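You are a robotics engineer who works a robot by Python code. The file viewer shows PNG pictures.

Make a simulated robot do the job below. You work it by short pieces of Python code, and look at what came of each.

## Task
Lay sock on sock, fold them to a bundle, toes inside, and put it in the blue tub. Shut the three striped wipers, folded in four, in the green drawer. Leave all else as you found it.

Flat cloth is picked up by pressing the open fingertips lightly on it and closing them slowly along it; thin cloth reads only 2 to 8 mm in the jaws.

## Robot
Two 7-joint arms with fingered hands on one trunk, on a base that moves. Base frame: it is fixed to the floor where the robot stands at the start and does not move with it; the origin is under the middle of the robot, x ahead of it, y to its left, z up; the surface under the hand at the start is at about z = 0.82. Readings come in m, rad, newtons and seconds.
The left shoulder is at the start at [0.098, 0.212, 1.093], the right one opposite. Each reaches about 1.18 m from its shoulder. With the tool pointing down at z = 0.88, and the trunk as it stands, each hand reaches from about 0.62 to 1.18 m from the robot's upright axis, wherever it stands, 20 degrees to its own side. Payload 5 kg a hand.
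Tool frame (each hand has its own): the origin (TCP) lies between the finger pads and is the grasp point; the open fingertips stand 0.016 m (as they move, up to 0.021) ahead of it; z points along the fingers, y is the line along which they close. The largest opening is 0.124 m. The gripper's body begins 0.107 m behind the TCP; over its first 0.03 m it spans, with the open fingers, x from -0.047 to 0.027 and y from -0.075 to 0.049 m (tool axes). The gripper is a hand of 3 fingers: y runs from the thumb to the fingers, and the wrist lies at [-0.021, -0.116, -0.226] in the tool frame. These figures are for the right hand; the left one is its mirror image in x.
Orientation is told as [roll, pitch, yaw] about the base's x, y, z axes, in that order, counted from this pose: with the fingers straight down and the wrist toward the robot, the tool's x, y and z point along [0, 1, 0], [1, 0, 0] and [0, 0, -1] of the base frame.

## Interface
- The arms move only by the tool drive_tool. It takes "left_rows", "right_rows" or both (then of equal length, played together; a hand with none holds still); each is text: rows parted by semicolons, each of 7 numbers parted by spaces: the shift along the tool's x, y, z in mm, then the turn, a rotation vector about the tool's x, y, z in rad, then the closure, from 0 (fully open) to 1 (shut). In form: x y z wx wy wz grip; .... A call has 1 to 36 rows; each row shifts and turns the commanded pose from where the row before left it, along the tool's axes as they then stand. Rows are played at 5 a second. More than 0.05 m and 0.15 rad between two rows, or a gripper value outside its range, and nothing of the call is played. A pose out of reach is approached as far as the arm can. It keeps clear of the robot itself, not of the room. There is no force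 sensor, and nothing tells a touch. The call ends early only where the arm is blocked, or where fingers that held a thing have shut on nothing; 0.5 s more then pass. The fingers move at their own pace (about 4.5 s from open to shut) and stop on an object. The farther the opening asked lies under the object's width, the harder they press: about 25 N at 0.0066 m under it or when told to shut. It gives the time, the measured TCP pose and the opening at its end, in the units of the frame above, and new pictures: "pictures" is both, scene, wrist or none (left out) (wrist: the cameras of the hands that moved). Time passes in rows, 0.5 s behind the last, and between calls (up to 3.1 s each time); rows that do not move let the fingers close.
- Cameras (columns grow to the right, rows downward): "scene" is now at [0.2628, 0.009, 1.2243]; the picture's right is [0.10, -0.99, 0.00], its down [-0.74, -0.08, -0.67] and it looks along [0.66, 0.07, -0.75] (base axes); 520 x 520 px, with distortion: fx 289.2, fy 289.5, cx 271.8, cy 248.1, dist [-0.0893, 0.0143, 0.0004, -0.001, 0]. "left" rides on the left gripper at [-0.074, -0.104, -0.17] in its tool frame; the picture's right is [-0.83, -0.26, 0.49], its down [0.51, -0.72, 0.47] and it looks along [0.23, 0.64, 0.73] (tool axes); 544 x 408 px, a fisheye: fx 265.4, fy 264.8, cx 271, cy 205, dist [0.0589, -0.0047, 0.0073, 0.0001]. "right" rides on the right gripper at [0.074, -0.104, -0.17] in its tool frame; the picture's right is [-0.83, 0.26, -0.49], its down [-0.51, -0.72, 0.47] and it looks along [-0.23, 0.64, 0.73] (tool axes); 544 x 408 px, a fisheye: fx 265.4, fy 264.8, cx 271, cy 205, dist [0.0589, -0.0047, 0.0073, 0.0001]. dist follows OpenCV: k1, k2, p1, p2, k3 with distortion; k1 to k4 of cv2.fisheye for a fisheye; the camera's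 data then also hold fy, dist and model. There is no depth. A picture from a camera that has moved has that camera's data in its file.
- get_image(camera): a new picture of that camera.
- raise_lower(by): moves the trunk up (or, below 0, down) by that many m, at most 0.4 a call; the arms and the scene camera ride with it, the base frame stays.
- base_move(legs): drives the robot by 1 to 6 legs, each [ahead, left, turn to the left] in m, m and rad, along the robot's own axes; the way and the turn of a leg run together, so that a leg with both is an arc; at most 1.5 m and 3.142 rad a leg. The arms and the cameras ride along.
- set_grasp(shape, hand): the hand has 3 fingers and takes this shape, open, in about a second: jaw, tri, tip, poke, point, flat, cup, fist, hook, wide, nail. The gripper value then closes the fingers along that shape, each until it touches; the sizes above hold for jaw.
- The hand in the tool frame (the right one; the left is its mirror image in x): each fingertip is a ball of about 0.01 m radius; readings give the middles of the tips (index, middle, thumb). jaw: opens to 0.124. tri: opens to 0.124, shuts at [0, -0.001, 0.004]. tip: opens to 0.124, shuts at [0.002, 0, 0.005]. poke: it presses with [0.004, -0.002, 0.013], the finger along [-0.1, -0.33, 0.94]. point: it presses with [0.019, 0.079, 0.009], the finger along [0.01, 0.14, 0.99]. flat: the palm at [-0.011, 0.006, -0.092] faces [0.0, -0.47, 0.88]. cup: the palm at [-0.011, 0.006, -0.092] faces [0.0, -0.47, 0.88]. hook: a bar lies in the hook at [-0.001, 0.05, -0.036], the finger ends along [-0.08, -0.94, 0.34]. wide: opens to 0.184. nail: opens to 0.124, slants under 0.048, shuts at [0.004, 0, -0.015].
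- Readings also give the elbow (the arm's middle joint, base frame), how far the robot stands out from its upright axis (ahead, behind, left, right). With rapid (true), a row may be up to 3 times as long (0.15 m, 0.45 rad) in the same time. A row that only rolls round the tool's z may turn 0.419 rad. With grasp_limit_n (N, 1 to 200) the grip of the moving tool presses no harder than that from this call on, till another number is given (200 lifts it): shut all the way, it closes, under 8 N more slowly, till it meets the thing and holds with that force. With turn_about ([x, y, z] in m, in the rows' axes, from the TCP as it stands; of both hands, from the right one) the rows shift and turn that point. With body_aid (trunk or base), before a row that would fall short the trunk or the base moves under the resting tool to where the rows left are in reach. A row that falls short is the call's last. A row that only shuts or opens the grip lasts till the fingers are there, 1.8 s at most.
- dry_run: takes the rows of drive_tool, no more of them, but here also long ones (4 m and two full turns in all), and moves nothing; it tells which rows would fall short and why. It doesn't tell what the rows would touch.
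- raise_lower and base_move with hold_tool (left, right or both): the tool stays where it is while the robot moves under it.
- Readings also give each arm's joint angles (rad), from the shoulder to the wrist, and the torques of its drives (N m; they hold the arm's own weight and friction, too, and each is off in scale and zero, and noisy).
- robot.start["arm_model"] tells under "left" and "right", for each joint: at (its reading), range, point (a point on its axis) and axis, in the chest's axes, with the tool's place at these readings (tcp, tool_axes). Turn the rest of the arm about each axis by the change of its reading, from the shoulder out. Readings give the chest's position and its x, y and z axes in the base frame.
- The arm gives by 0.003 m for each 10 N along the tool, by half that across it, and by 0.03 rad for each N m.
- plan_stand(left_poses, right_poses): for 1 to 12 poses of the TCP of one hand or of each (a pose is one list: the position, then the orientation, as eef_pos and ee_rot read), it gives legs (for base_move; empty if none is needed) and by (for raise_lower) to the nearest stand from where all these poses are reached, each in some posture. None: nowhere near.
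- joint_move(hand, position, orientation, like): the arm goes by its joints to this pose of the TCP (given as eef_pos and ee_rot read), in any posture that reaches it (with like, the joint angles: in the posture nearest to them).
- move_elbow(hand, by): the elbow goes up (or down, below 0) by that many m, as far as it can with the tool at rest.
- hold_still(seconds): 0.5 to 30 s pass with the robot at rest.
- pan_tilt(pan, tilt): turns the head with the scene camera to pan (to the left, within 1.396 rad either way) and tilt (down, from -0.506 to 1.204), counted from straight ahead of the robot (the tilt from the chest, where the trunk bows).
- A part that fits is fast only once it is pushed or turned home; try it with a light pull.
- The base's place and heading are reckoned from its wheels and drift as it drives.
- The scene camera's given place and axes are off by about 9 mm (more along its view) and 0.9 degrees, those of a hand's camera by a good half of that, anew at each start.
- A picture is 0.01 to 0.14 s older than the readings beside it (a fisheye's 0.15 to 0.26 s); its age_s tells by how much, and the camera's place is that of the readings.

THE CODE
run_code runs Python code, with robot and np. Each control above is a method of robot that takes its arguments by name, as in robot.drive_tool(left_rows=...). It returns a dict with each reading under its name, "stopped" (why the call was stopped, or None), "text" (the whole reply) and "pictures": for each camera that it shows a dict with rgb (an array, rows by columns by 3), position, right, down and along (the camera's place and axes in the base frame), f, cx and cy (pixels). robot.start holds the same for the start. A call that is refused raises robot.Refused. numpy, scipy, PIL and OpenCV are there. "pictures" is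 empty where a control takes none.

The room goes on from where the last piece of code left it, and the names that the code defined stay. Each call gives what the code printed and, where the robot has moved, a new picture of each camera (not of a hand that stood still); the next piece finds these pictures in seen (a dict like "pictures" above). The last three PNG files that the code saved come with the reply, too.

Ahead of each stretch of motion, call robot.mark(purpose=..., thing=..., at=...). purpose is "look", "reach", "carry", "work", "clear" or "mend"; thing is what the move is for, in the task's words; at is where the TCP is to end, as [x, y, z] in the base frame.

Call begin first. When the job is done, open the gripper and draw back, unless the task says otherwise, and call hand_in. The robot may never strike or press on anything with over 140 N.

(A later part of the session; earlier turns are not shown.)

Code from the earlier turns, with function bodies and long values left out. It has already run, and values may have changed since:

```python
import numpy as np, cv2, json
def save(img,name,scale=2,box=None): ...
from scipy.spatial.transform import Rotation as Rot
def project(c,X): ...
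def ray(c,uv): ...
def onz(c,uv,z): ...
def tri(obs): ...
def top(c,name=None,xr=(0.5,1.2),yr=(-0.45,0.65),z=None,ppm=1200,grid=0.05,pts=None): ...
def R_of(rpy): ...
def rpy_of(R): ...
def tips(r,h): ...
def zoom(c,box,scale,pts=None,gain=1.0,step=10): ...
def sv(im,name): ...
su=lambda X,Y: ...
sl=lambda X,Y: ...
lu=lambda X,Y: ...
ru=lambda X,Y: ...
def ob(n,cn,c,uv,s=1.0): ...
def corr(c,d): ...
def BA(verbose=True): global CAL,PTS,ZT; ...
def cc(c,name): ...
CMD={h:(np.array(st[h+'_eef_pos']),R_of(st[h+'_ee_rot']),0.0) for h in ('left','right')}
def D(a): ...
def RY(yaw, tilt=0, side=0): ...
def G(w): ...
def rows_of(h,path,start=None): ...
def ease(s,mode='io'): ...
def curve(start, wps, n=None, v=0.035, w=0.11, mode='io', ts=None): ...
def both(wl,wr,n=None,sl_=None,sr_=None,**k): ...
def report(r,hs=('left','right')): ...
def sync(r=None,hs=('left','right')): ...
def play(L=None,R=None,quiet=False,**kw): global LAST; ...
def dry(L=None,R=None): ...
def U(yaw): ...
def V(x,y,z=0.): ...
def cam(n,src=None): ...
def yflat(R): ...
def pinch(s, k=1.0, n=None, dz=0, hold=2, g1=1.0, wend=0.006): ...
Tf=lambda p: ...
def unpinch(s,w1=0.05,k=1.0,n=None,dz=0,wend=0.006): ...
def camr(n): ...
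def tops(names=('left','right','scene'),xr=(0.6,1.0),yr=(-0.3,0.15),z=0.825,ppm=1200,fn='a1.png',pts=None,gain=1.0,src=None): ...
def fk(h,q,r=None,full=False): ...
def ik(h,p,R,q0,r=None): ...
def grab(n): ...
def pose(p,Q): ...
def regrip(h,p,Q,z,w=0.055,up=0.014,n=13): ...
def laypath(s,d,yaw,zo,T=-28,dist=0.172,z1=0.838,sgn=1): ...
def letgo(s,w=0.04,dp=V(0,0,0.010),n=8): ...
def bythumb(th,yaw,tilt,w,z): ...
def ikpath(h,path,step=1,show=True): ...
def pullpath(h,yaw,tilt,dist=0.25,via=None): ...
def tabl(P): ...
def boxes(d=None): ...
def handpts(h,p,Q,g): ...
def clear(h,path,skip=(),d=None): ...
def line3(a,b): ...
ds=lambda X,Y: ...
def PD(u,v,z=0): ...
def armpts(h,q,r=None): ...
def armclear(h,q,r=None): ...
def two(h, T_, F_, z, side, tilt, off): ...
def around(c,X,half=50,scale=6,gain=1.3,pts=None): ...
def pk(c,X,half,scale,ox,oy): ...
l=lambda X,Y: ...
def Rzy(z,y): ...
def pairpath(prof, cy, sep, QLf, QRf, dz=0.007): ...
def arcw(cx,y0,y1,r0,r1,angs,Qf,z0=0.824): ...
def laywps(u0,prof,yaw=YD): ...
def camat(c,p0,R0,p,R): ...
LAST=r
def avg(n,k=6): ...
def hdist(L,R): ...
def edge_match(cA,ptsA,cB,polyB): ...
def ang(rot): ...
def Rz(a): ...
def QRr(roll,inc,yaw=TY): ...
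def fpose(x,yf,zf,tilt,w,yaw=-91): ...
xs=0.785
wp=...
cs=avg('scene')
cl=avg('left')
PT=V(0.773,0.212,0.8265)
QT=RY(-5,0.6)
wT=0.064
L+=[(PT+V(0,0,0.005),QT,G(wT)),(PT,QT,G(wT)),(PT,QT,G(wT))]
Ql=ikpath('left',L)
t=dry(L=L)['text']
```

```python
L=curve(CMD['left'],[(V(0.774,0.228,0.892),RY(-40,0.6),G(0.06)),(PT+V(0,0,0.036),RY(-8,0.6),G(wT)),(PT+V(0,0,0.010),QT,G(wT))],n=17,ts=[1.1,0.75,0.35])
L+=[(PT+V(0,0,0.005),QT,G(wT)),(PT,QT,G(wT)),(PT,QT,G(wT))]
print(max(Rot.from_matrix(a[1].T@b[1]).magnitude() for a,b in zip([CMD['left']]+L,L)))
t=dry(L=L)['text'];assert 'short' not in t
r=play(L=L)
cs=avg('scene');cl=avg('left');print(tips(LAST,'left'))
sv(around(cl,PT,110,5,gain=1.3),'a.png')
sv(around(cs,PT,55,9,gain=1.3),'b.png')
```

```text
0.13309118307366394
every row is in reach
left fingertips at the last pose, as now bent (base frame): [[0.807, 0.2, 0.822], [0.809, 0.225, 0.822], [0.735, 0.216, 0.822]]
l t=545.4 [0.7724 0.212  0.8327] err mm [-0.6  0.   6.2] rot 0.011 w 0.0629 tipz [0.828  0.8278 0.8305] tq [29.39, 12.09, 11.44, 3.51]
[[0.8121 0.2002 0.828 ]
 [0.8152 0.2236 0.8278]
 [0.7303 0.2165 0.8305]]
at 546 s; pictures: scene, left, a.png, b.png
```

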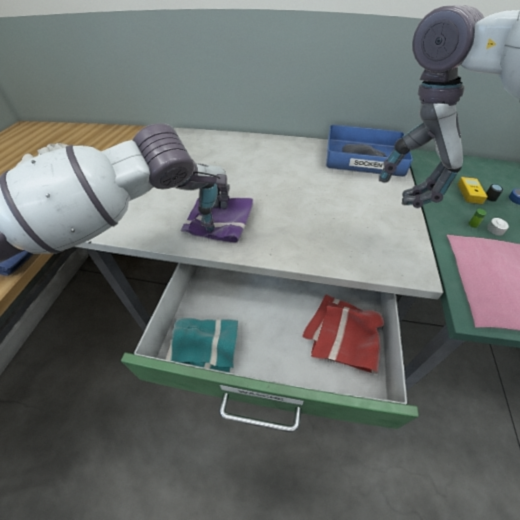

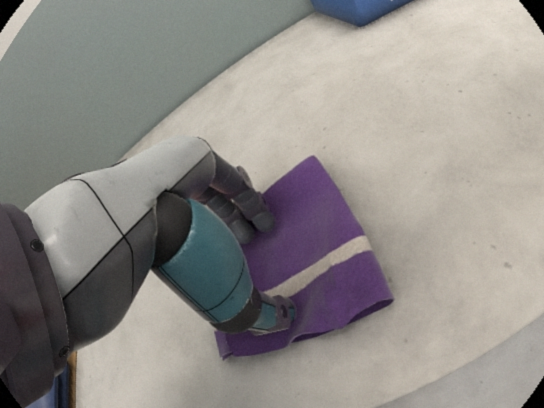

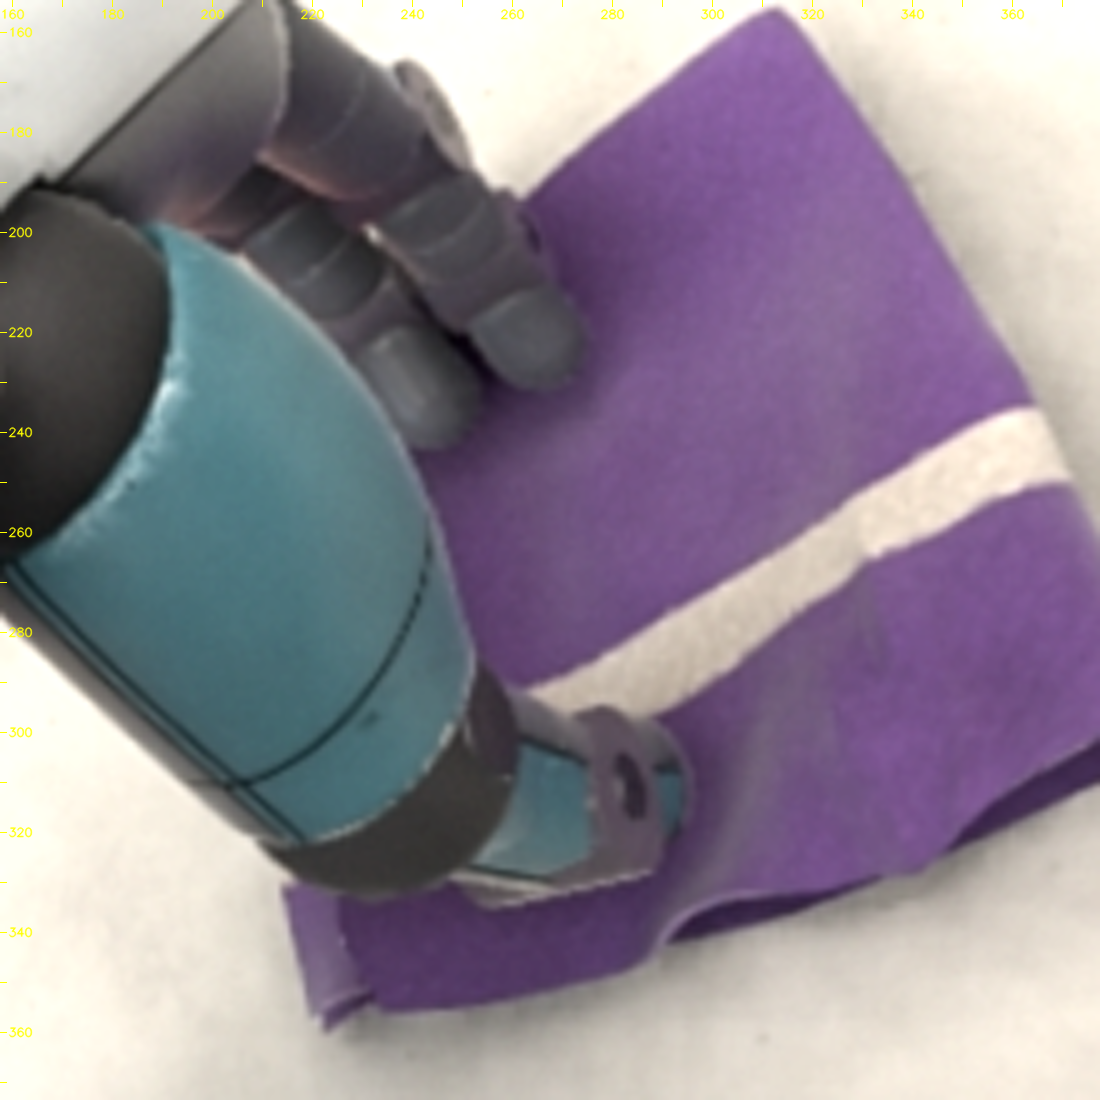

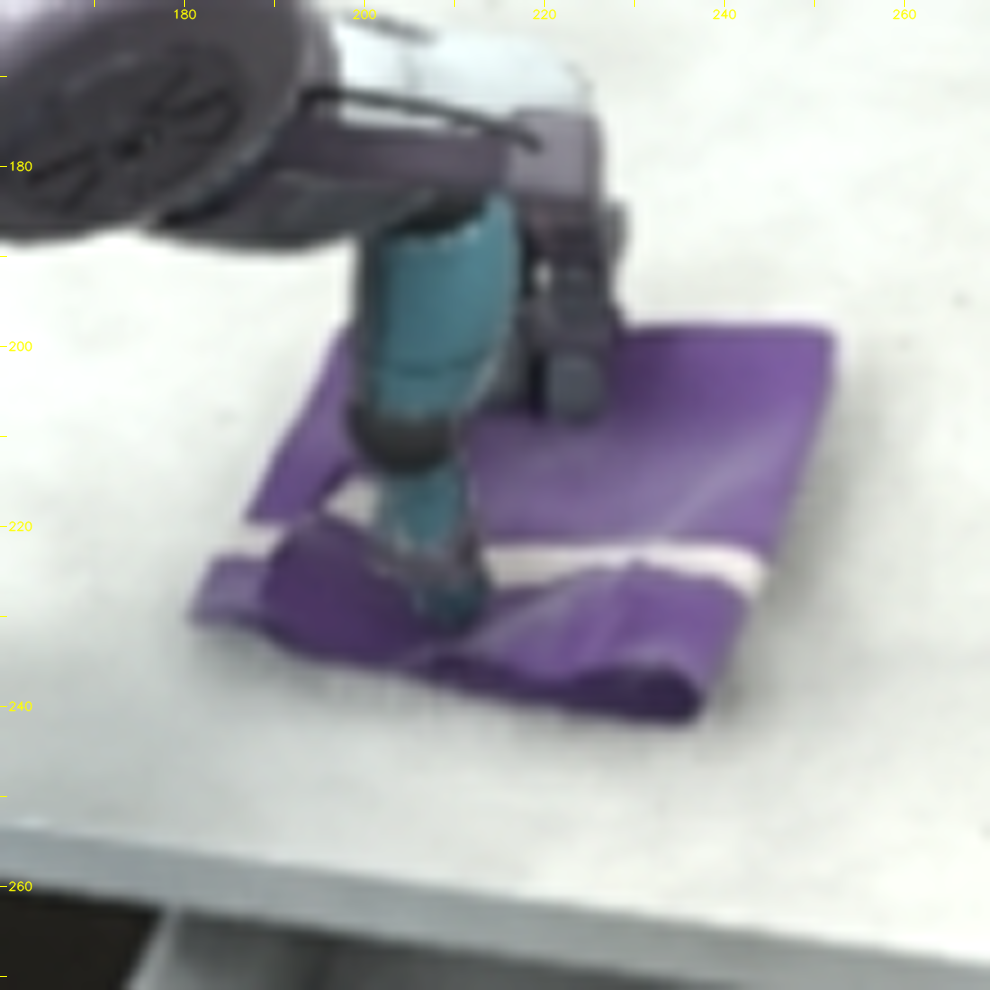

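```python
robot.mark(purpose='carry',thing='purple striped wiper',at=[0.525,0.05,0.705])
s=(CMD['left'][0],RY(-5,1.0),CMD['left'][2])
L=pinch(s,k=0,n=14)
r=play(L=L)
cs=grab('scene');cl=grab('left')
sv(np.hstack([around(cl,PT,110,4,gain=1.3),around(cs,PT,55,8,gain=1.3)]),'a.png')
```

```text
l t=551.0 [0.7723 0.2119 0.8305] err mm [-0.7 -0.1  4. ] rot 0.006 w 0.0116 tipz [0.8268 0.8281 0.8304] tq [32.37, 14.55, 13.08, 2.95]
at 551 s; pictures: scene, left, a.png
```

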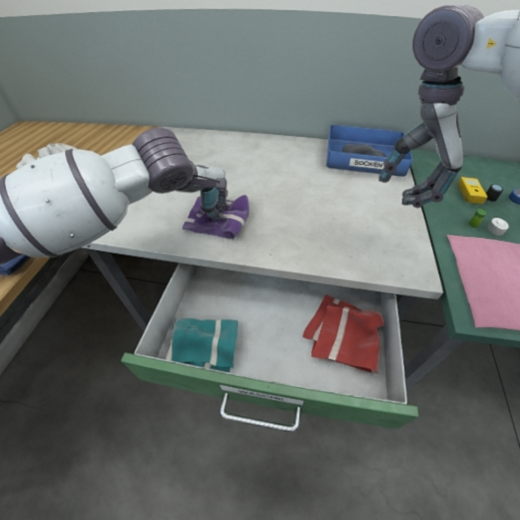

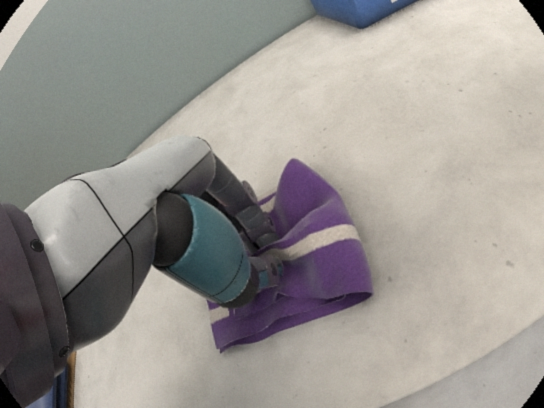

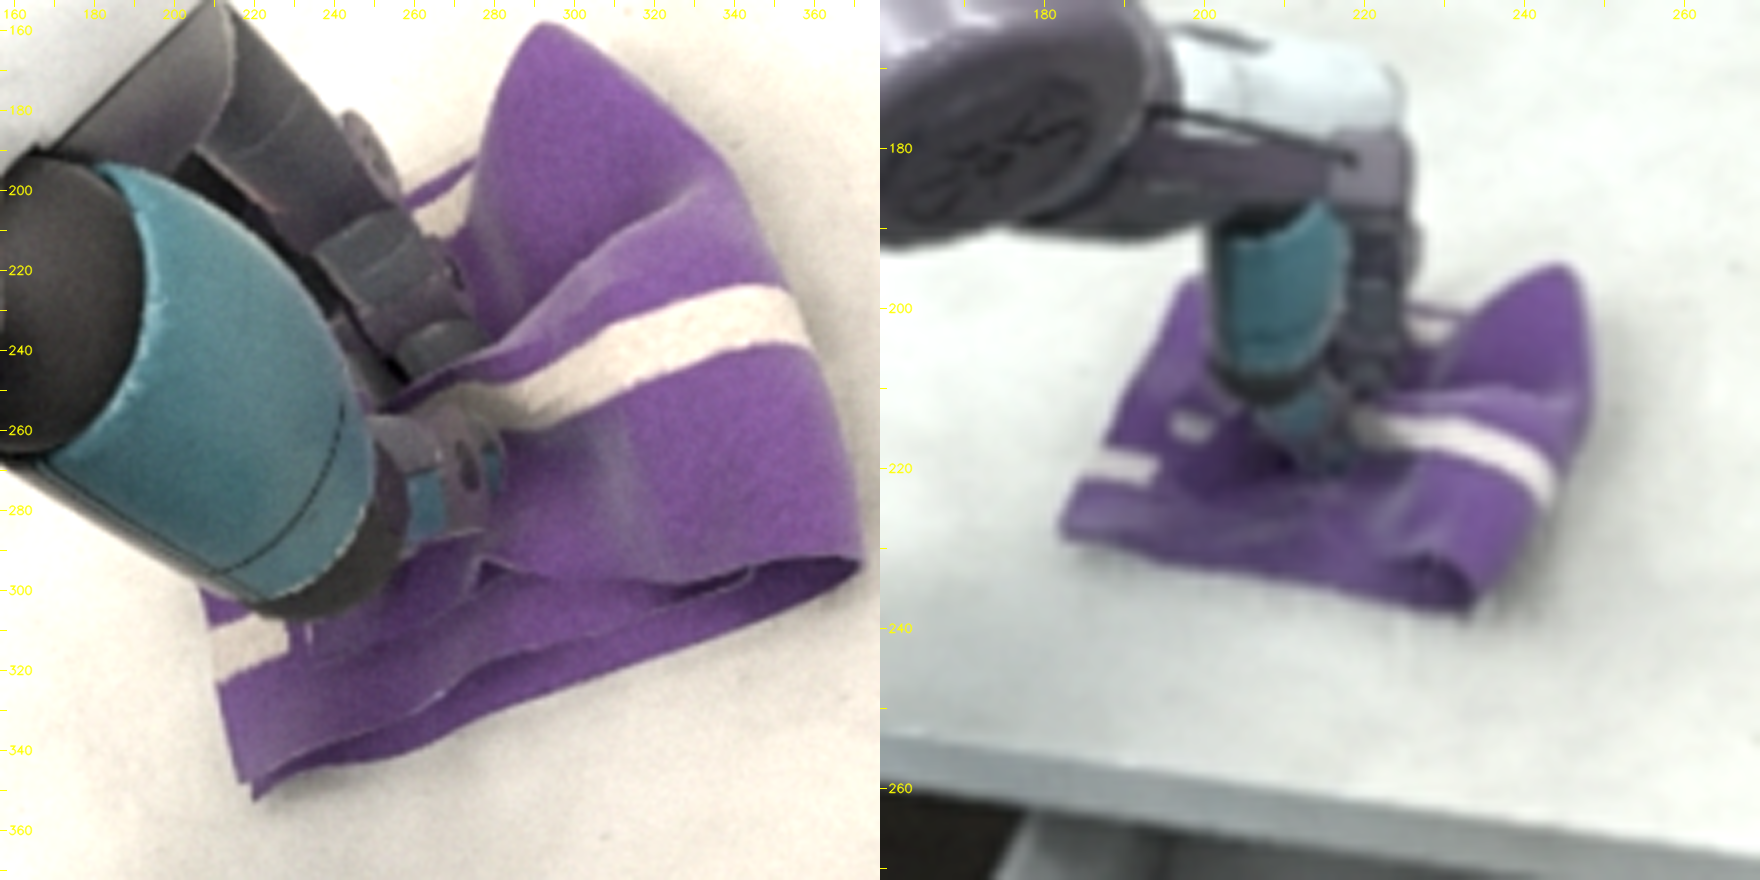

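```python
robot.mark(purpose='mend',thing='purple striped wiper',at=PT.round(3).tolist())
L=unpinch(CMD['left'],w1=0.074,k=0,n=15)
L+=[L[-1]]
r=play(L=L)
cs=avg('scene');cl=avg('left')
sv(np.hstack([around(cl,PT,110,4,gain=1.3),around(cs,PT,55,8,gain=1.3)]),'a.png')
top(cl,'b.png',xr=(0.60,0.88),yr=(0.08,0.34),z=0.823,ppm=3600)
top(cs,'c.png',xr=(0.60,0.88),yr=(0.08,0.34),z=0.819,ppm=3600)
```

```text
l t=555.3 [0.7712 0.2119 0.8318] err mm [-1.8 -0.1  5.3] rot 0.011 w 0.0664 tipz [0.8265 0.8281 0.8279] tq [32.03, 14.14, 12.46, 2.72]
at 556 s; pictures: scene, left, a.png, b.png, c.png
```

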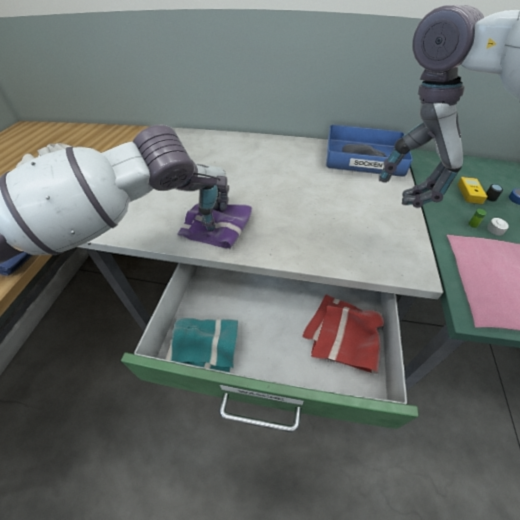

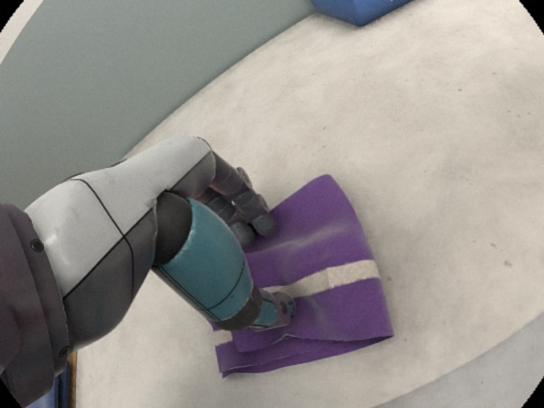

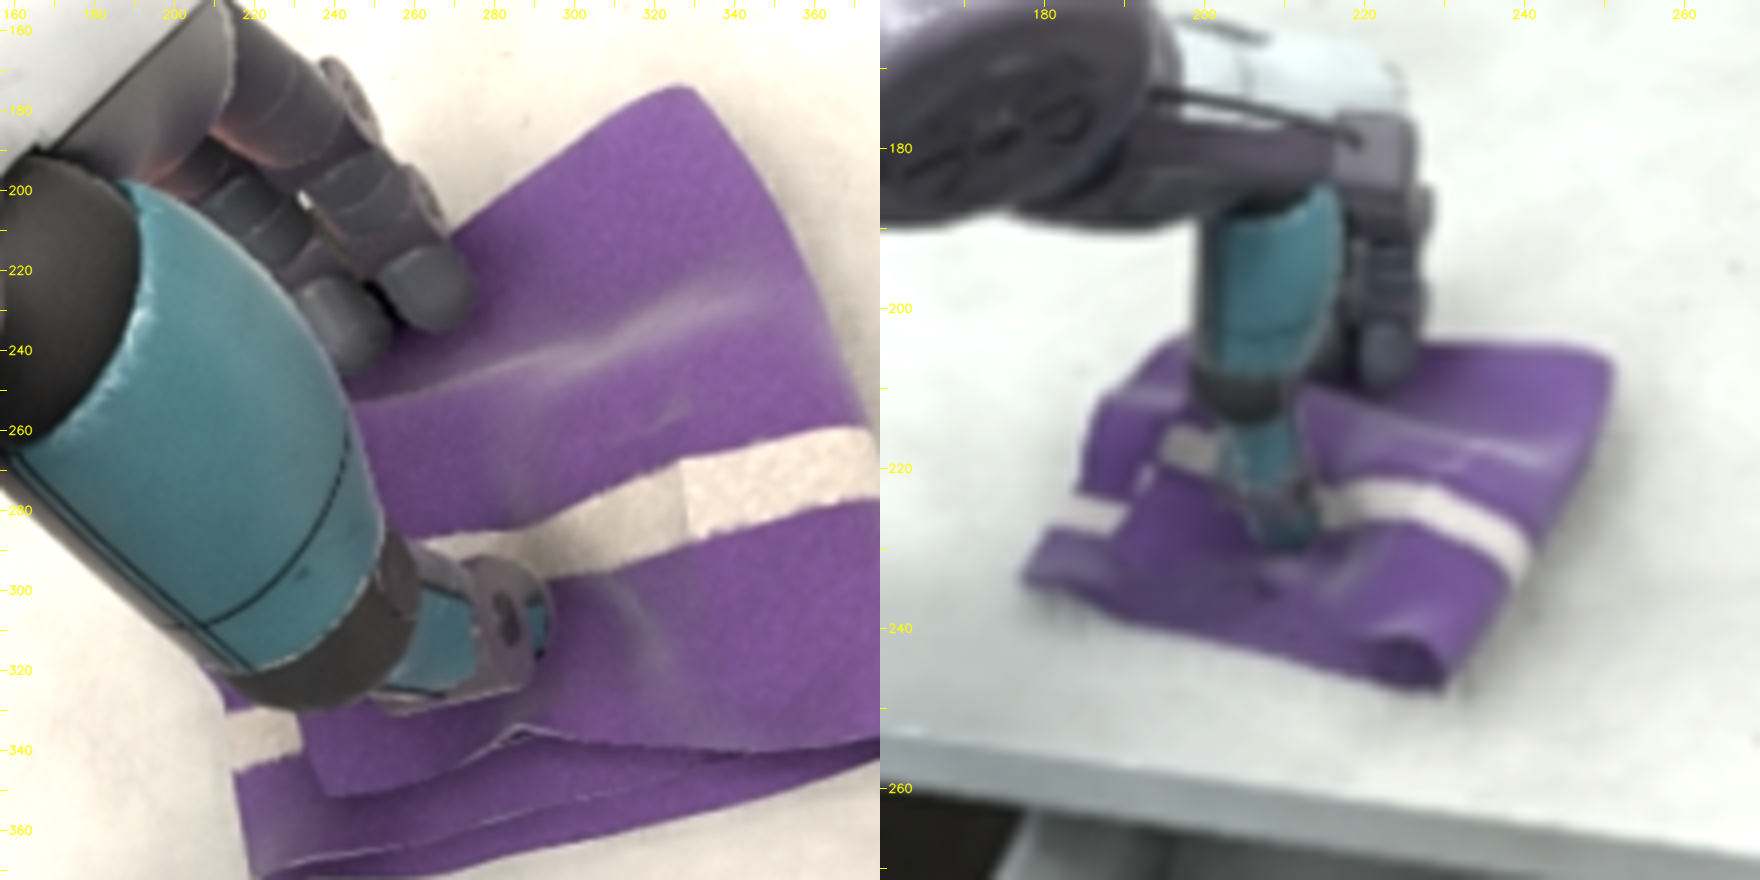

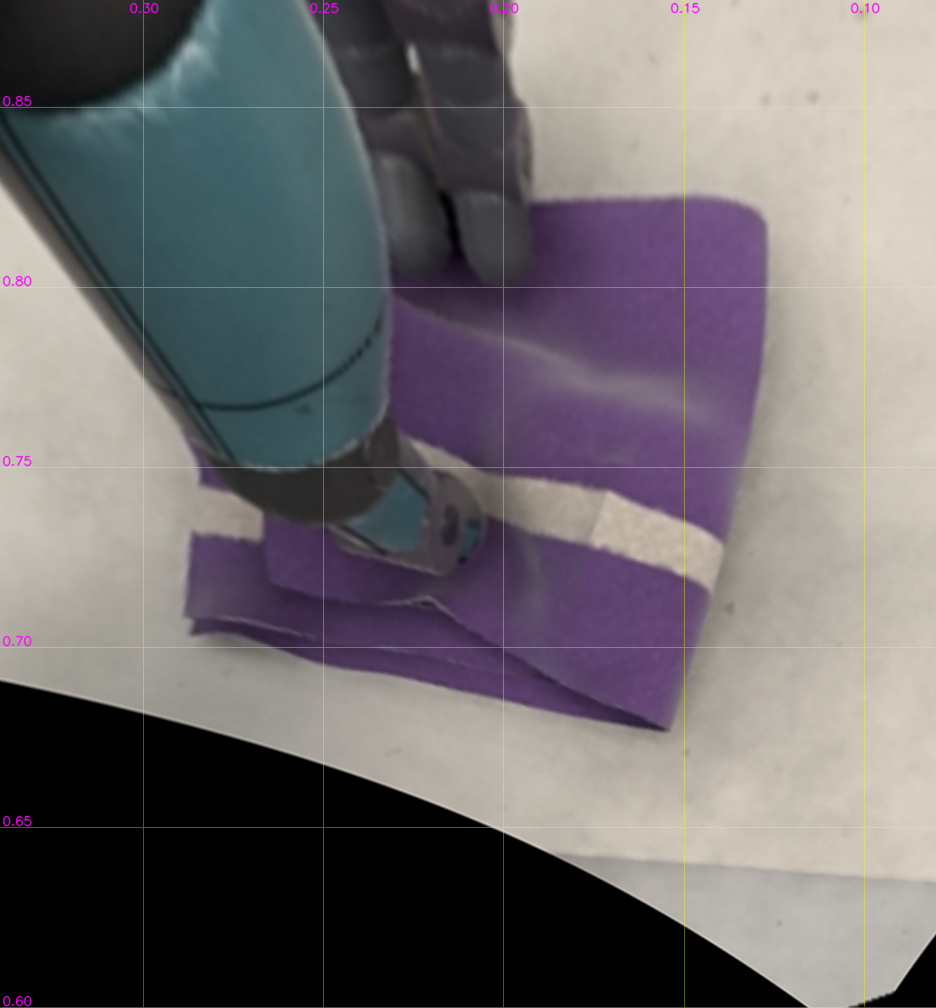

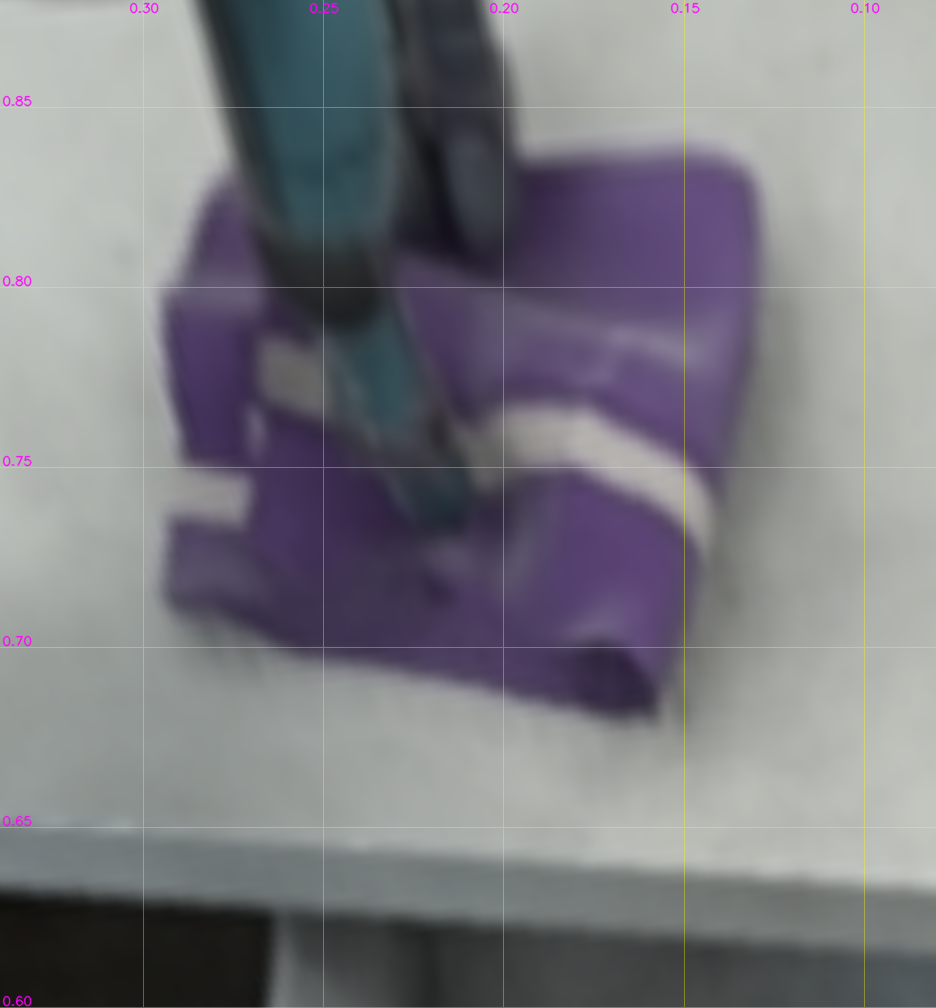

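```python
p0=CMD['left'][0];Q1=RY(-5,-0.8);fx=p0+U(-5)*(0.074/2)-U(-5)*0.003
ws=[0.074,0.078,0.083,0.088,0.093,0.098,0.101,0.101]
L=[]
for i,w in enumerate(ws):
    p=fx-U(-5)*w/2;p=V(p[0],p[1],0.8285 if i==0 else 0.8295);L.append((p,Q1,G(w)))
r=play(L=L)
cs=avg('scene');cl=avg('left');print(tips(LAST,'left'))
top(cl,'b.png',xr=(0.60,0.88),yr=(0.08,0.34),z=0.823,ppm=3600)
sv(around(cs,PT,55,9,gain=1.3),'c.png')
```

```text
l t=557.9 [0.7566 0.213  0.8294] err mm [ 0.  -0.4 -0.1] rot 0.003 w 0.1079 tipz [0.8246 0.8239 0.829 ] tq [36.39, 13.91, 15.99, 4.33]
[[0.8214 0.1984 0.8246]
 [0.8254 0.2229 0.8239]
 [0.6855 0.2182 0.829 ]]
at 559 s; pictures: scene, left, b.png, c.png
```

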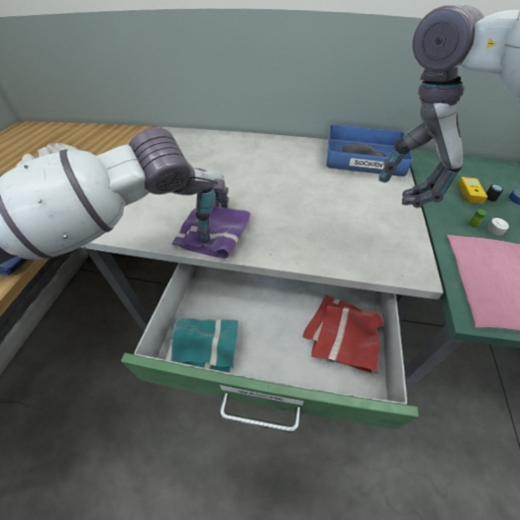

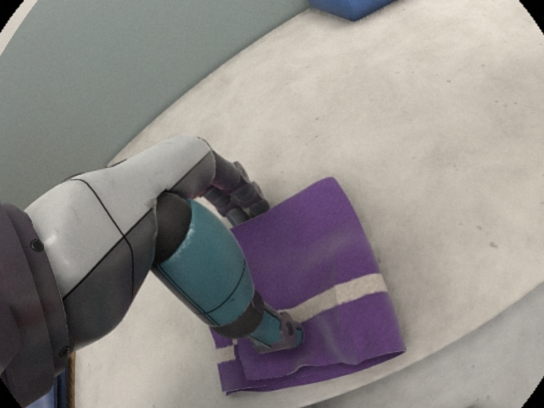

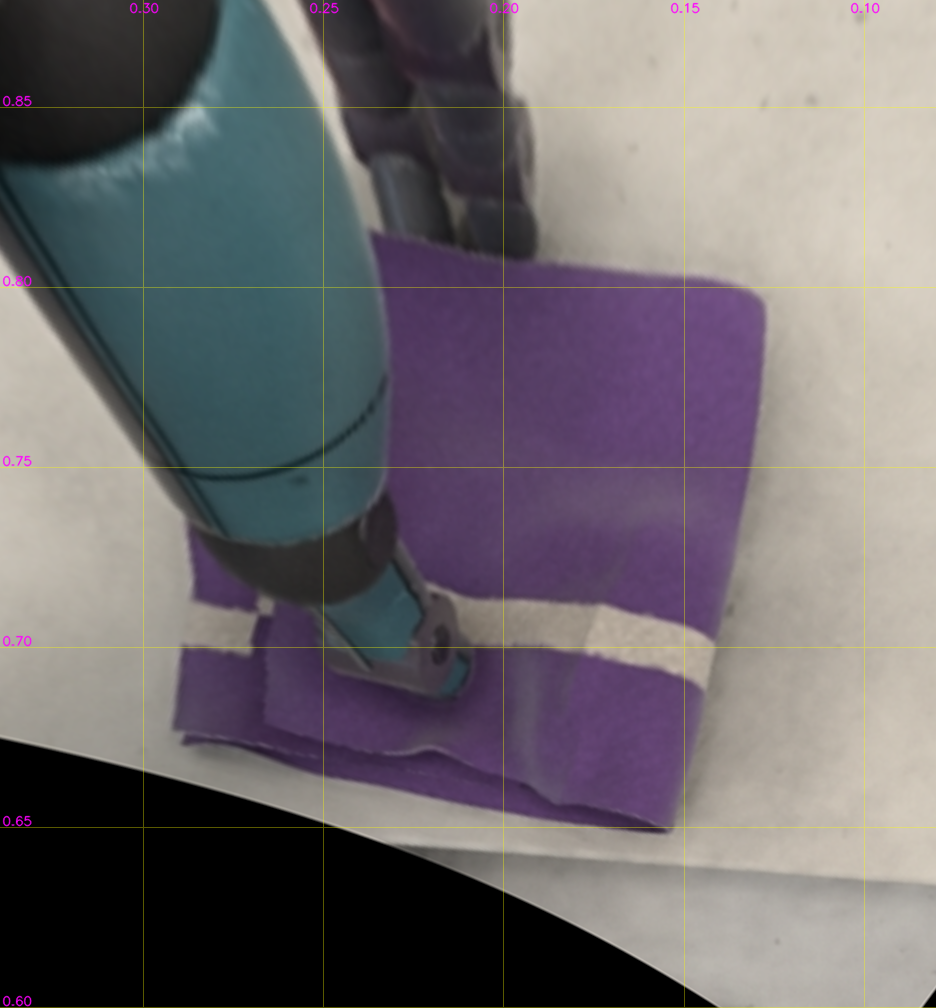

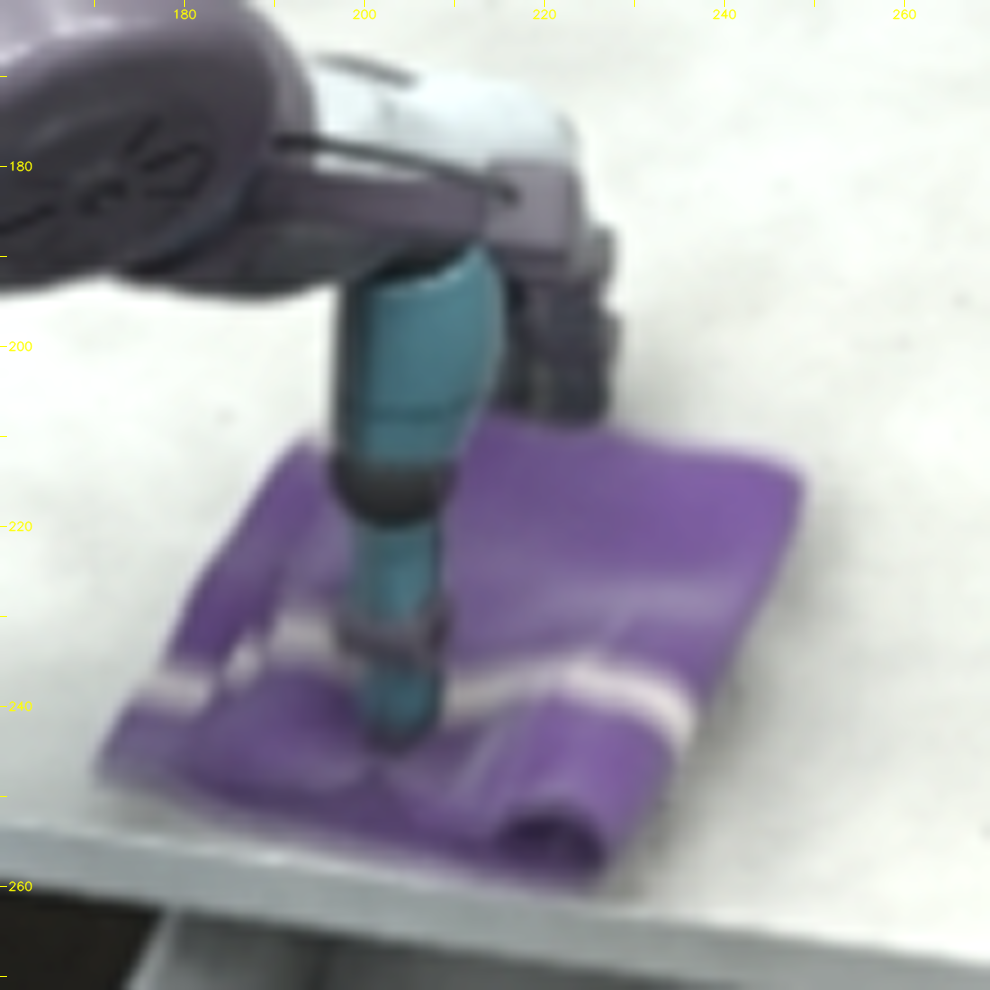

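```python
def tf(T_,F_,y=0.222,yaw=-5):
    # pose from thumb and finger tip centres given as (x,z)
    v=np.array(F_)-np.array(T_);d=np.linalg.norm(v);tilt=np.degrees(np.arctan2(v[1],v[0]))+np.degrees(0.0015/d)
    Q=RY(yaw,tilt);m=(np.array(F_)+np.array(T_))/2
    p=V(m[0],y-(m[0]-0.64)*np.tan(D(-yaw)),m[1])-Q[:,2]*0.004
    return (p,Q,float(np.clip(G(d-0.021),0,1)))
wA=[tf((0.676,0.851),(0.787,0.853)),tf((0.636,0.842),(0.727,0.862)),tf((0.6255,0.812),(0.699,0.843)),tf((0.6265,0.793),(0.697,0.826))]
LA=curve(CMD['left'],wA,n=16,ts=[0.8,1.3,1.1,0.7])
wB=[tf((0.6265,0.793),(0.680,0.826)),tf((0.6265,0.794),(0.662,0.826)),tf((0.6275,0.798),(0.652,0.826))]
LB=curve(LA[-1],wB,n=10,ts=[1.0,1.0,0.7])
sC=tf((0.630,0.807),(0.646,0.827))
for s in LA+LB+[sC]:
    P_,r_=handpts('left',*s);print(s[0].round(3),ang(rpy_of(s[1])),round((1-s[2])*0.124,3),'F',P_[0,[0,2]].round(3),'T',P_[2,[0,2]].round(3))
Ql=ikpath('left',LA+LB+[sC]);print([armclear('left',q)['front'] for q in Ql[[10,15,20,-1]]],armclear('left',Ql[-1]));print(clear('left',LA+LB+[sC]))
t=dry(L=LA+LB+[sC])['text']
```

```text
[0.752 0.213 0.836] [-5. -0.  0.] 0.099 F [0.811 0.831] T [0.693 0.833]
[0.747 0.214 0.844] [-5.  0.  0.] 0.097 F [0.804 0.839] T [0.689 0.841]
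[0.74  0.214 0.852] [-5.  1.  0.] 0.094 F [0.796 0.848] T [0.684 0.848]
[0.732 0.214 0.856] [-5.  2.  0.] 0.09 F [0.787 0.853] T [0.677 0.851]
[0.722 0.215 0.856] [-5.  4. -0.] 0.087 F [0.775 0.855] T [0.669 0.849]
[0.71  0.216 0.856] [-5.  7. -0.] 0.083 F [0.76  0.857] T [0.659 0.847]
[0.696 0.217 0.856] [-5.  9. -0.] 0.079 F [0.745 0.859] T [0.648 0.845]
[0.685 0.218 0.856] [-5. 12. -0.] 0.074 F [0.731 0.861] T [0.64  0.843]
[0.677 0.219 0.855] [-5. 15. -0.] 0.07 F [0.72  0.862] T [0.634 0.84 ]
[0.669 0.219 0.849] [-5. 18.  0.] 0.066 F [0.711 0.858] T [0.629 0.833]
[0.664 0.22  0.841] [-5. 21. -0.] 0.063 F [0.703 0.851] T [0.626 0.823]
[0.661 0.22  0.833] [-5. 23.  0.] 0.06 F [0.699 0.844] T [0.626 0.815]
[0.66  0.22  0.827] [-5. 24. -0.] 0.058 F [0.697 0.839] T [0.626 0.808]
[0.66  0.22  0.822] [-5. 25.  0.] 0.058 F [0.697 0.834] T [0.626 0.802]
[0.66  0.22  0.817] [-5. 26. -0.] 0.057 F [0.696 0.829] T [0.627 0.797]
[0.66  0.22  0.813] [-5. 26.  0.] 0.057 F [0.696 0.826] T [0.627 0.793]
[0.659 0.22  0.813] [-5. 27.  0.] 0.054 F [0.693 0.826] T [0.627 0.793]
[0.657 0.221 0.813] [-5. 29. -0.] 0.051 F [0.689 0.826] T [0.627 0.793]
[0.654 0.221 0.813] [-5. 31.  0.] 0.047 F [0.684 0.826] T [0.627 0.793]
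[0.651 0.221 0.813] [-5. 33.  0.] 0.042 F [0.679 0.826] T [0.627 0.793]
[0.648 0.221 0.813] [-5. 37.  0.] 0.037 F [0.672 0.826] T [0.627 0.794]
[0.644 0.222 0.813] [-5. 41. -0.] 0.031 F [0.666 0.826] T [0.627 0.794]
[0.641 0.222 0.813] [-5. 44.  0.] 0.027 F [0.661 0.825] T [0.627 0.795]
[0.639 0.222 0.813] [-5. 47. -0.] 0.022 F [0.656 0.825] T [0.627 0.796]
[0.638 0.222 0.814] [-5. 49. -0.] 0.019 F [0.653 0.825] T [0.627 0.797]
[0.637 0.222 0.815] [-5. 51. -0.] 0.016 F [0.651 0.825] T [0.628 0.799]
[0.635 0.222 0.819] [-5. 55.  0.] 0.005 F [0.645 0.826] T [0.63  0.808]
  min [ 0.89  0.94 -1.11  1.96 -0.96 -1.27  0.9 ] max [ 1.54  1.17 -1.09  2.33  0.77 -1.01  1.84] err 0.0
[(0.227, 7), (0.181, 8), (0.137, 8), (0.07, 8)] {'front': (0.07, 8), 'handle': (0.194, 8), 'table': (0.258, 8), 'sideL': (0.084, 8), 'sideR': (0.463, 8)}
{'front': (0.01, 26, 10), 'handle': (0.102, 26, 11), 'table': (-0.004, 22, 0), 'sideL': (0.025, 26, 10), 'sideR': (0.342, 26, 11)}
every row is in reach
left fingertips at the last pose, as now bent (base frame): [[0.672, 0.21, 0.865], [0.673, 0.235, 0.864], [0.602, 0.225, 0.768]]
at 559 s; pictures: scene
```

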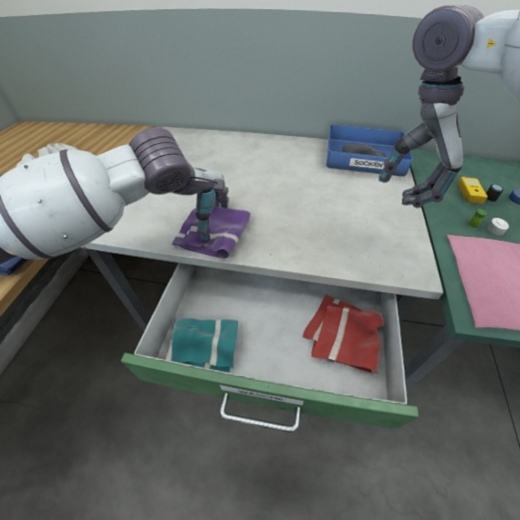

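```python
wB=[tf((0.6265,0.793),(0.680,0.826)),tf((0.6270,0.7945),(0.662,0.826))]
LB=curve(LA[-1],wB,n=8,ts=[1.0,1.1])
L=LA+[LA[-1]]+LB
Ql=ikpath('left',L);print(ang(rpy_of(L[-1][1])),armclear('left',Ql[-1]),clear('left',L[-1:]))
P_=tabl(armpts('left',Ql[-1]));lo,hi=boxes()['front'];print(np.linalg.norm(np.maximum(np.maximum(np.array(lo)-P_,P_-np.array(hi)),0),axis=1).round(3))
t=dry(L=L)['text'];assert 'short' not in t
robot.mark(purpose='reach',thing='purple striped wiper',at=[0.636,0.222,0.819])
r=play(L=L)
cs=avg('scene');cl=avg('left');print(tips(LAST,'left'),r['left_elbow'])
sv(around(cl,CMD['left'][0],120,5,gain=1.4),'b.png')
sv(around(cs,V(0.68,0.2,0.82),60,9,gain=1.3),'c.png')
```

```text
min [ 0.97  0.94 -1.11  1.96 -0.62 -1.27  0.9 ] max [ 1.54  1.17 -1.09  2.33  0.77 -1.01  1.67] err 0.0
[-5. 44. -0.] {'front': (0.109, 8), 'handle': (0.224, 8), 'table': (0.249, 8), 'sideL': (0.123, 8), 'sideR': (0.471, 8)} {'front': (0.049, 0, 10), 'handle': (0.133, 0, 11), 'table': (-0.004, 0, 0), 'sideL': (0.039, 0, 2), 'sideR': (0.348, 0, 11)}
[0.445 0.392 0.339 0.288 0.238 0.192 0.152 0.124 0.109 0.421 0.416]
every row is in reach
left fingertips at the last pose, as now bent (base frame): [[0.687, 0.209, 0.851], [0.688, 0.234, 0.85], [0.6, 0.226, 0.769]]
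l t=564.5 [0.6411 0.2218 0.8141] err mm [-0.6 -0.   1. ] rot 0.006 w 0.0296 tipz [0.8282 0.8272 0.7949] tq [17.86, 27.86, 11.3, 6.85]
[[0.6606 0.2119 0.8282]
 [0.6631 0.2356 0.8272]
 [0.6244 0.2221 0.7949]] [0.1892, 0.6392, 0.993]
at 564 s; pictures: scene, left, b.png, c.png
```

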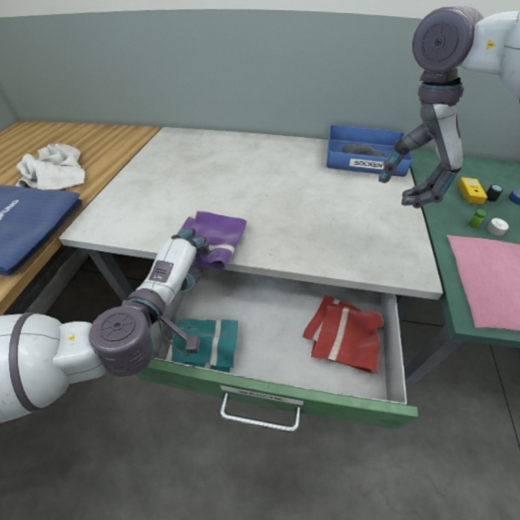

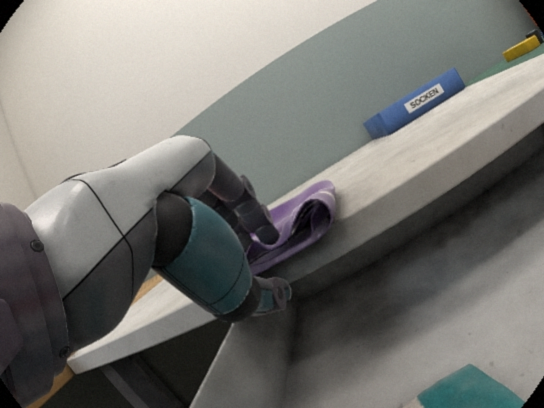

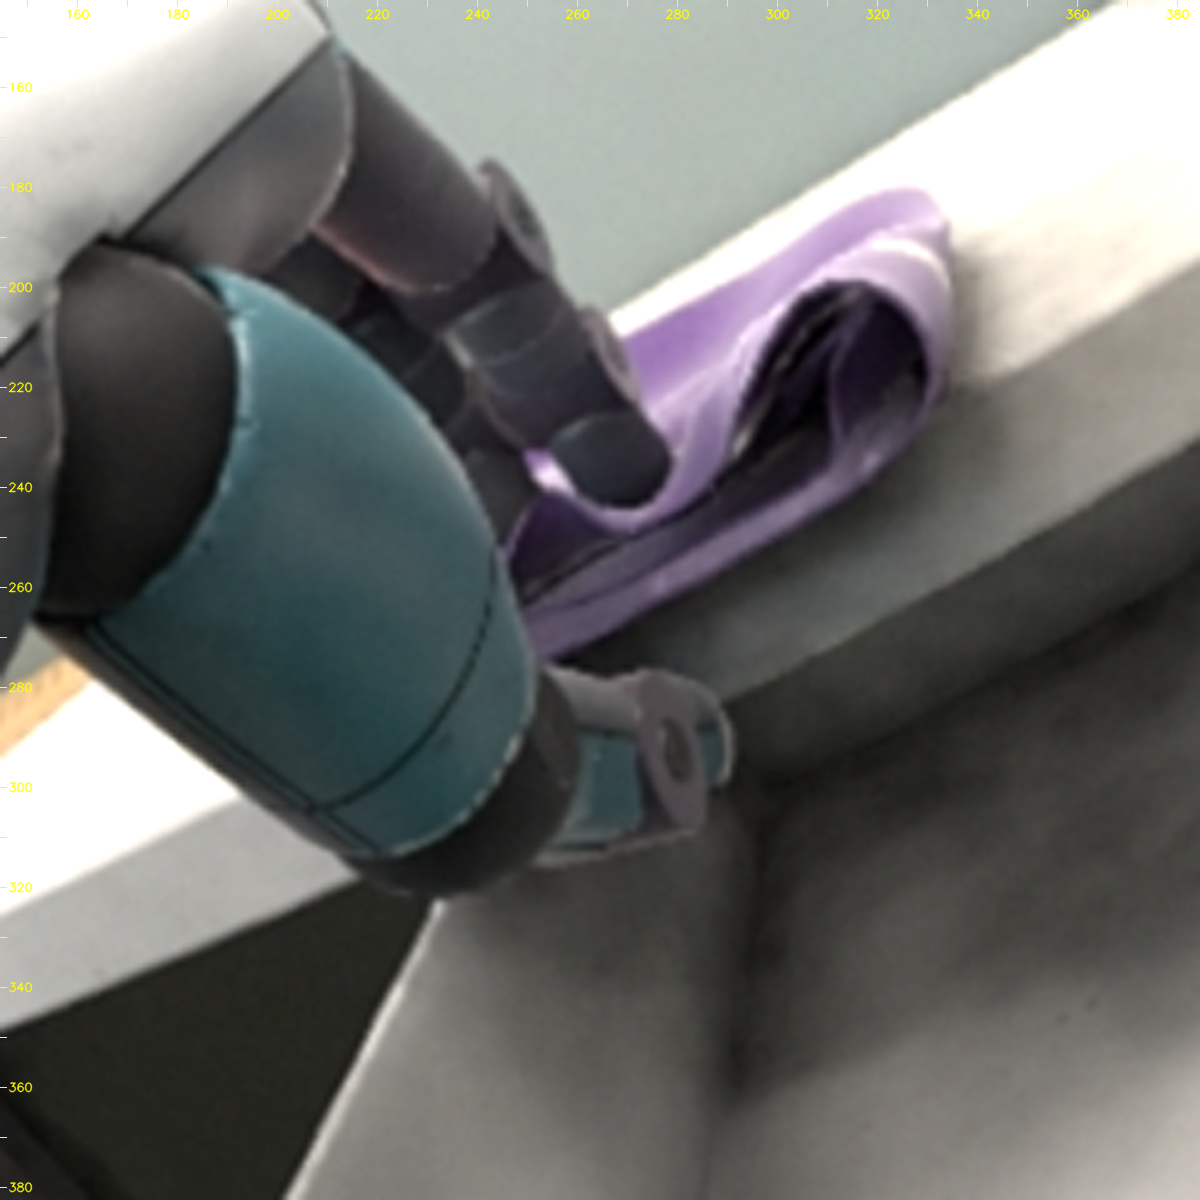

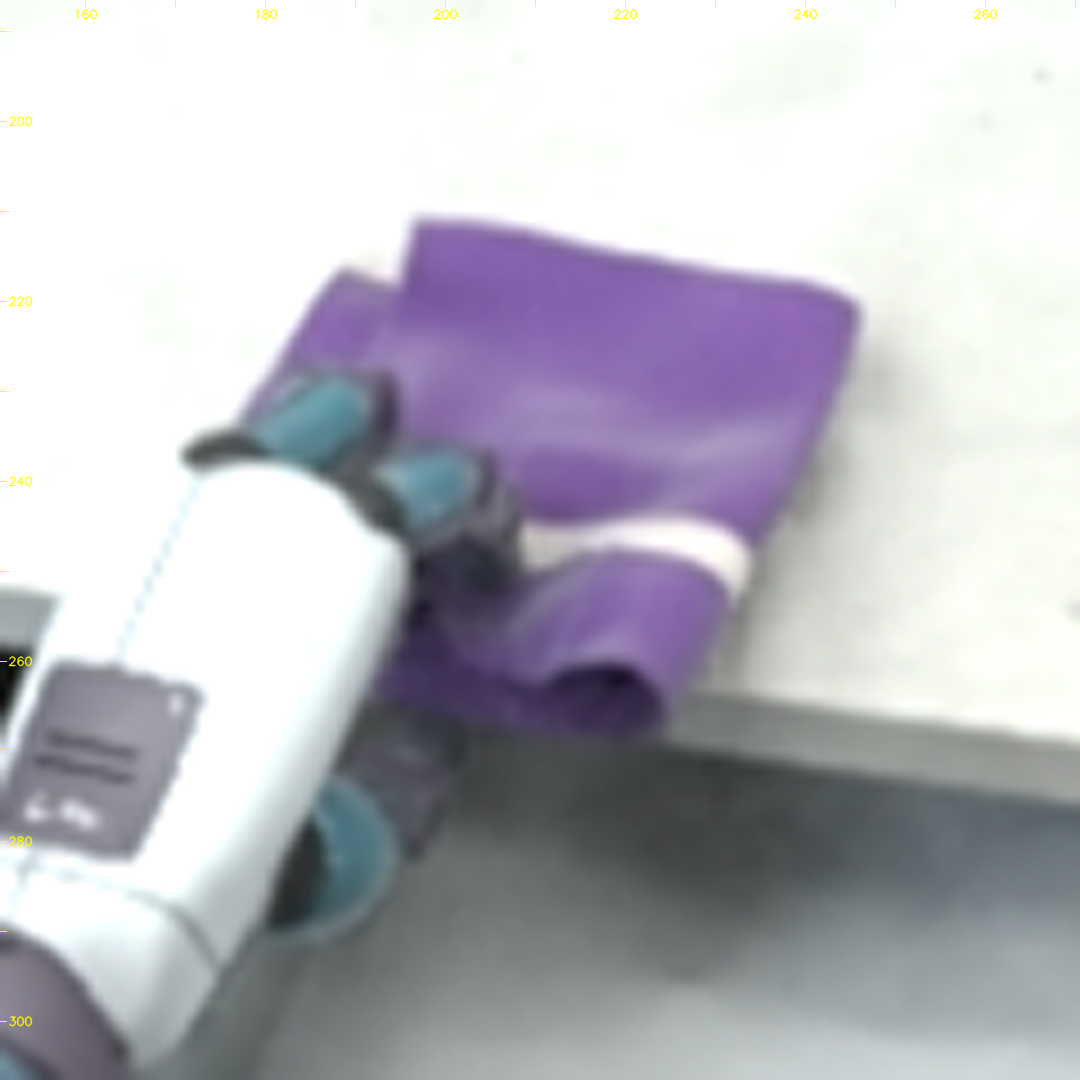

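```python
print('lower edge');E=edge_match(cl,[(255,274),(275,263),(295,252),(315,241)],cs,[(185,262),(195,264.5),(205,266.5),(215,268.2),(221,269)])
print('top edge');E=edge_match(cl,[(267,249),(282,244),(290,232),(314,198.5)],cs,[(194,256),(203,261),(208,263),(211,262.5),(217,260.5),(222,262)])
print('table edge (left cam, z=0.8135)',onz(cl,(345,218),0.8135),onz(cl,(382,195),0.8135),onz(cl,(150,322),0.8135))
print(project(cl,[V(0.6435,0.22,0.8135),V(0.6435,0.22,0.819),V(0.639,0.15,0.8135),V(0.639,0.15,0.819),V(0.633,0.05,0.8135),V(0.633,0.05,0.819)]).round(1))
print(project(cs,[V(0.6435,0.22,0.819),V(0.639,0.15,0.819),V(0.633,0.05,0.819)]).round(1),cl['position'])
print('far edge moved',onz(cs,(246,221),0.83),onz(cs,(248.5,215.5),0.83),onz(cs,(188.5,217),0.825),onz(cs,(193,211),0.825))
```

```text
lower edge
(255, 274) [193.6 264.2] [0.6324 0.2309 0.812 ] [0.0, 0.0]
(275, 263) [201.6 265.8] [0.629  0.2116 0.8129] [0.0001, 0.0001]
(295, 252) [209.1 267.2] [0.6266 0.1937 0.8133] [0.0001, 0.0001]
(315, 241) [216.4 268.4] [0.625  0.1768 0.8134] [0.0001, 0.0001]
top edge
(267, 249) [201.1 260. ] [0.6367 0.2127 0.8238] [0.0001, 0.0001]
(282, 244) [206.4 262.4] [0.6325 0.1998 0.8222] [0.0001, 0.0001]
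(290, 232) [210.3 262.6] [0.6282 0.1892 0.828 ] [0.0001, 0.0001]
(314, 198.5) [221.5 261.8] [0.6229 0.1616 0.8407] [0.0, 0.0]
table edge (left cam, z=0.8135) [[0.6374 0.1488 0.8135]] [[0.6378 0.115  0.8135]] [[0.6482 0.362  0.8135]]
[[267.1 261.2]
 [263.5 255.7]
 [343.3 218.4]
 [339.8 212.4]
 [449.2 153.1]
 [446.1 147. ]]
[[199.1 258.7]
 [229.5 262.9]
 [274.5 268.8]] [0.439 0.163 0.866]
far edge moved [[0.7645 0.1329 0.83  ]] [[0.7851 0.1299 0.83  ]] [[0.7698 0.2815 0.825 ]] [[0.7934 0.2766 0.825 ]]
at 564 s; pictures: none, as the robot has not moved
```

```python
L=[tf((0.6285,0.7950),(0.6595,0.826)),tf((0.630,0.7970),(0.657,0.826)),tf((0.630,0.7995),(0.654,0.826)),tf((0.630,0.8025),(0.651,0.826)),tf((0.6295,0.8055),(0.648,0.826)),tf((0.629,0.808),(0.645,0.8262))]
s=L[-1];L+=[(s[0]+V(-0.001,0,0.0005),s[1],1.0),(s[0]+V(-0.001,0,0.001),s[1],1.0),(s[0]+V(-0.001,0,0.001),s[1],1.0)]
for s in L: print(s[0].round(4),ang(rpy_of(s[1])),round((1-s[2])*0.124,4))
print(clear('left',L)['front']);t=dry(L=L)['text'];assert 'short' not in t
r=play(L=L)
cs=avg('scene');cl=avg('left');print(tips(LAST,'left'))
sv(around(cl,CMD['left'][0],90,6,gain=1.5),'b.png')
sv(around(cs,V(0.68,0.2,0.82),60,9,gain=1.3),'c.png')
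```

```text
[0.6411 0.2219 0.8132] [-5. 47.  0.] 0.0228
[0.6405 0.222  0.8141] [-5. 49.  0.] 0.0186
[0.6389 0.2221 0.8153] [-5. 50.  0.] 0.0148
[0.6374 0.2222 0.8168] [-5. 51. -0.] 0.0105
[0.6357 0.2224 0.8183] [-5. 51.  0.] 0.0066
[0.6339 0.2225 0.8196] [-5. 52. -0.] 0.0032
[0.6329 0.2225 0.8201] [-5. 52. -0.] 0.0
[0.6329 0.2225 0.8206] [-5. 52. -0.] 0.0
[0.6329 0.2225 0.8206] [-5. 52. -0.] 0.0
(0.021, 5, 10)
every row is in reach
left fingertips at the last pose, as now bent (base frame): [[0.65, 0.213, 0.836], [0.652, 0.237, 0.836], [0.619, 0.224, 0.799]]
l t=566.8 [0.6322 0.2226 0.8208] err mm [-0.7  0.1  0.2] rot 0.003 w 0.0009 tipz [0.8298 0.8298 0.8134] tq [17.36, 30.51, 9.94, 8.11]
[[0.6454 0.2124 0.8298]
 [0.647  0.2373 0.8298]
 [0.6314 0.2227 0.8134]]
at 567 s; pictures: scene, left, b.png, c.png
```

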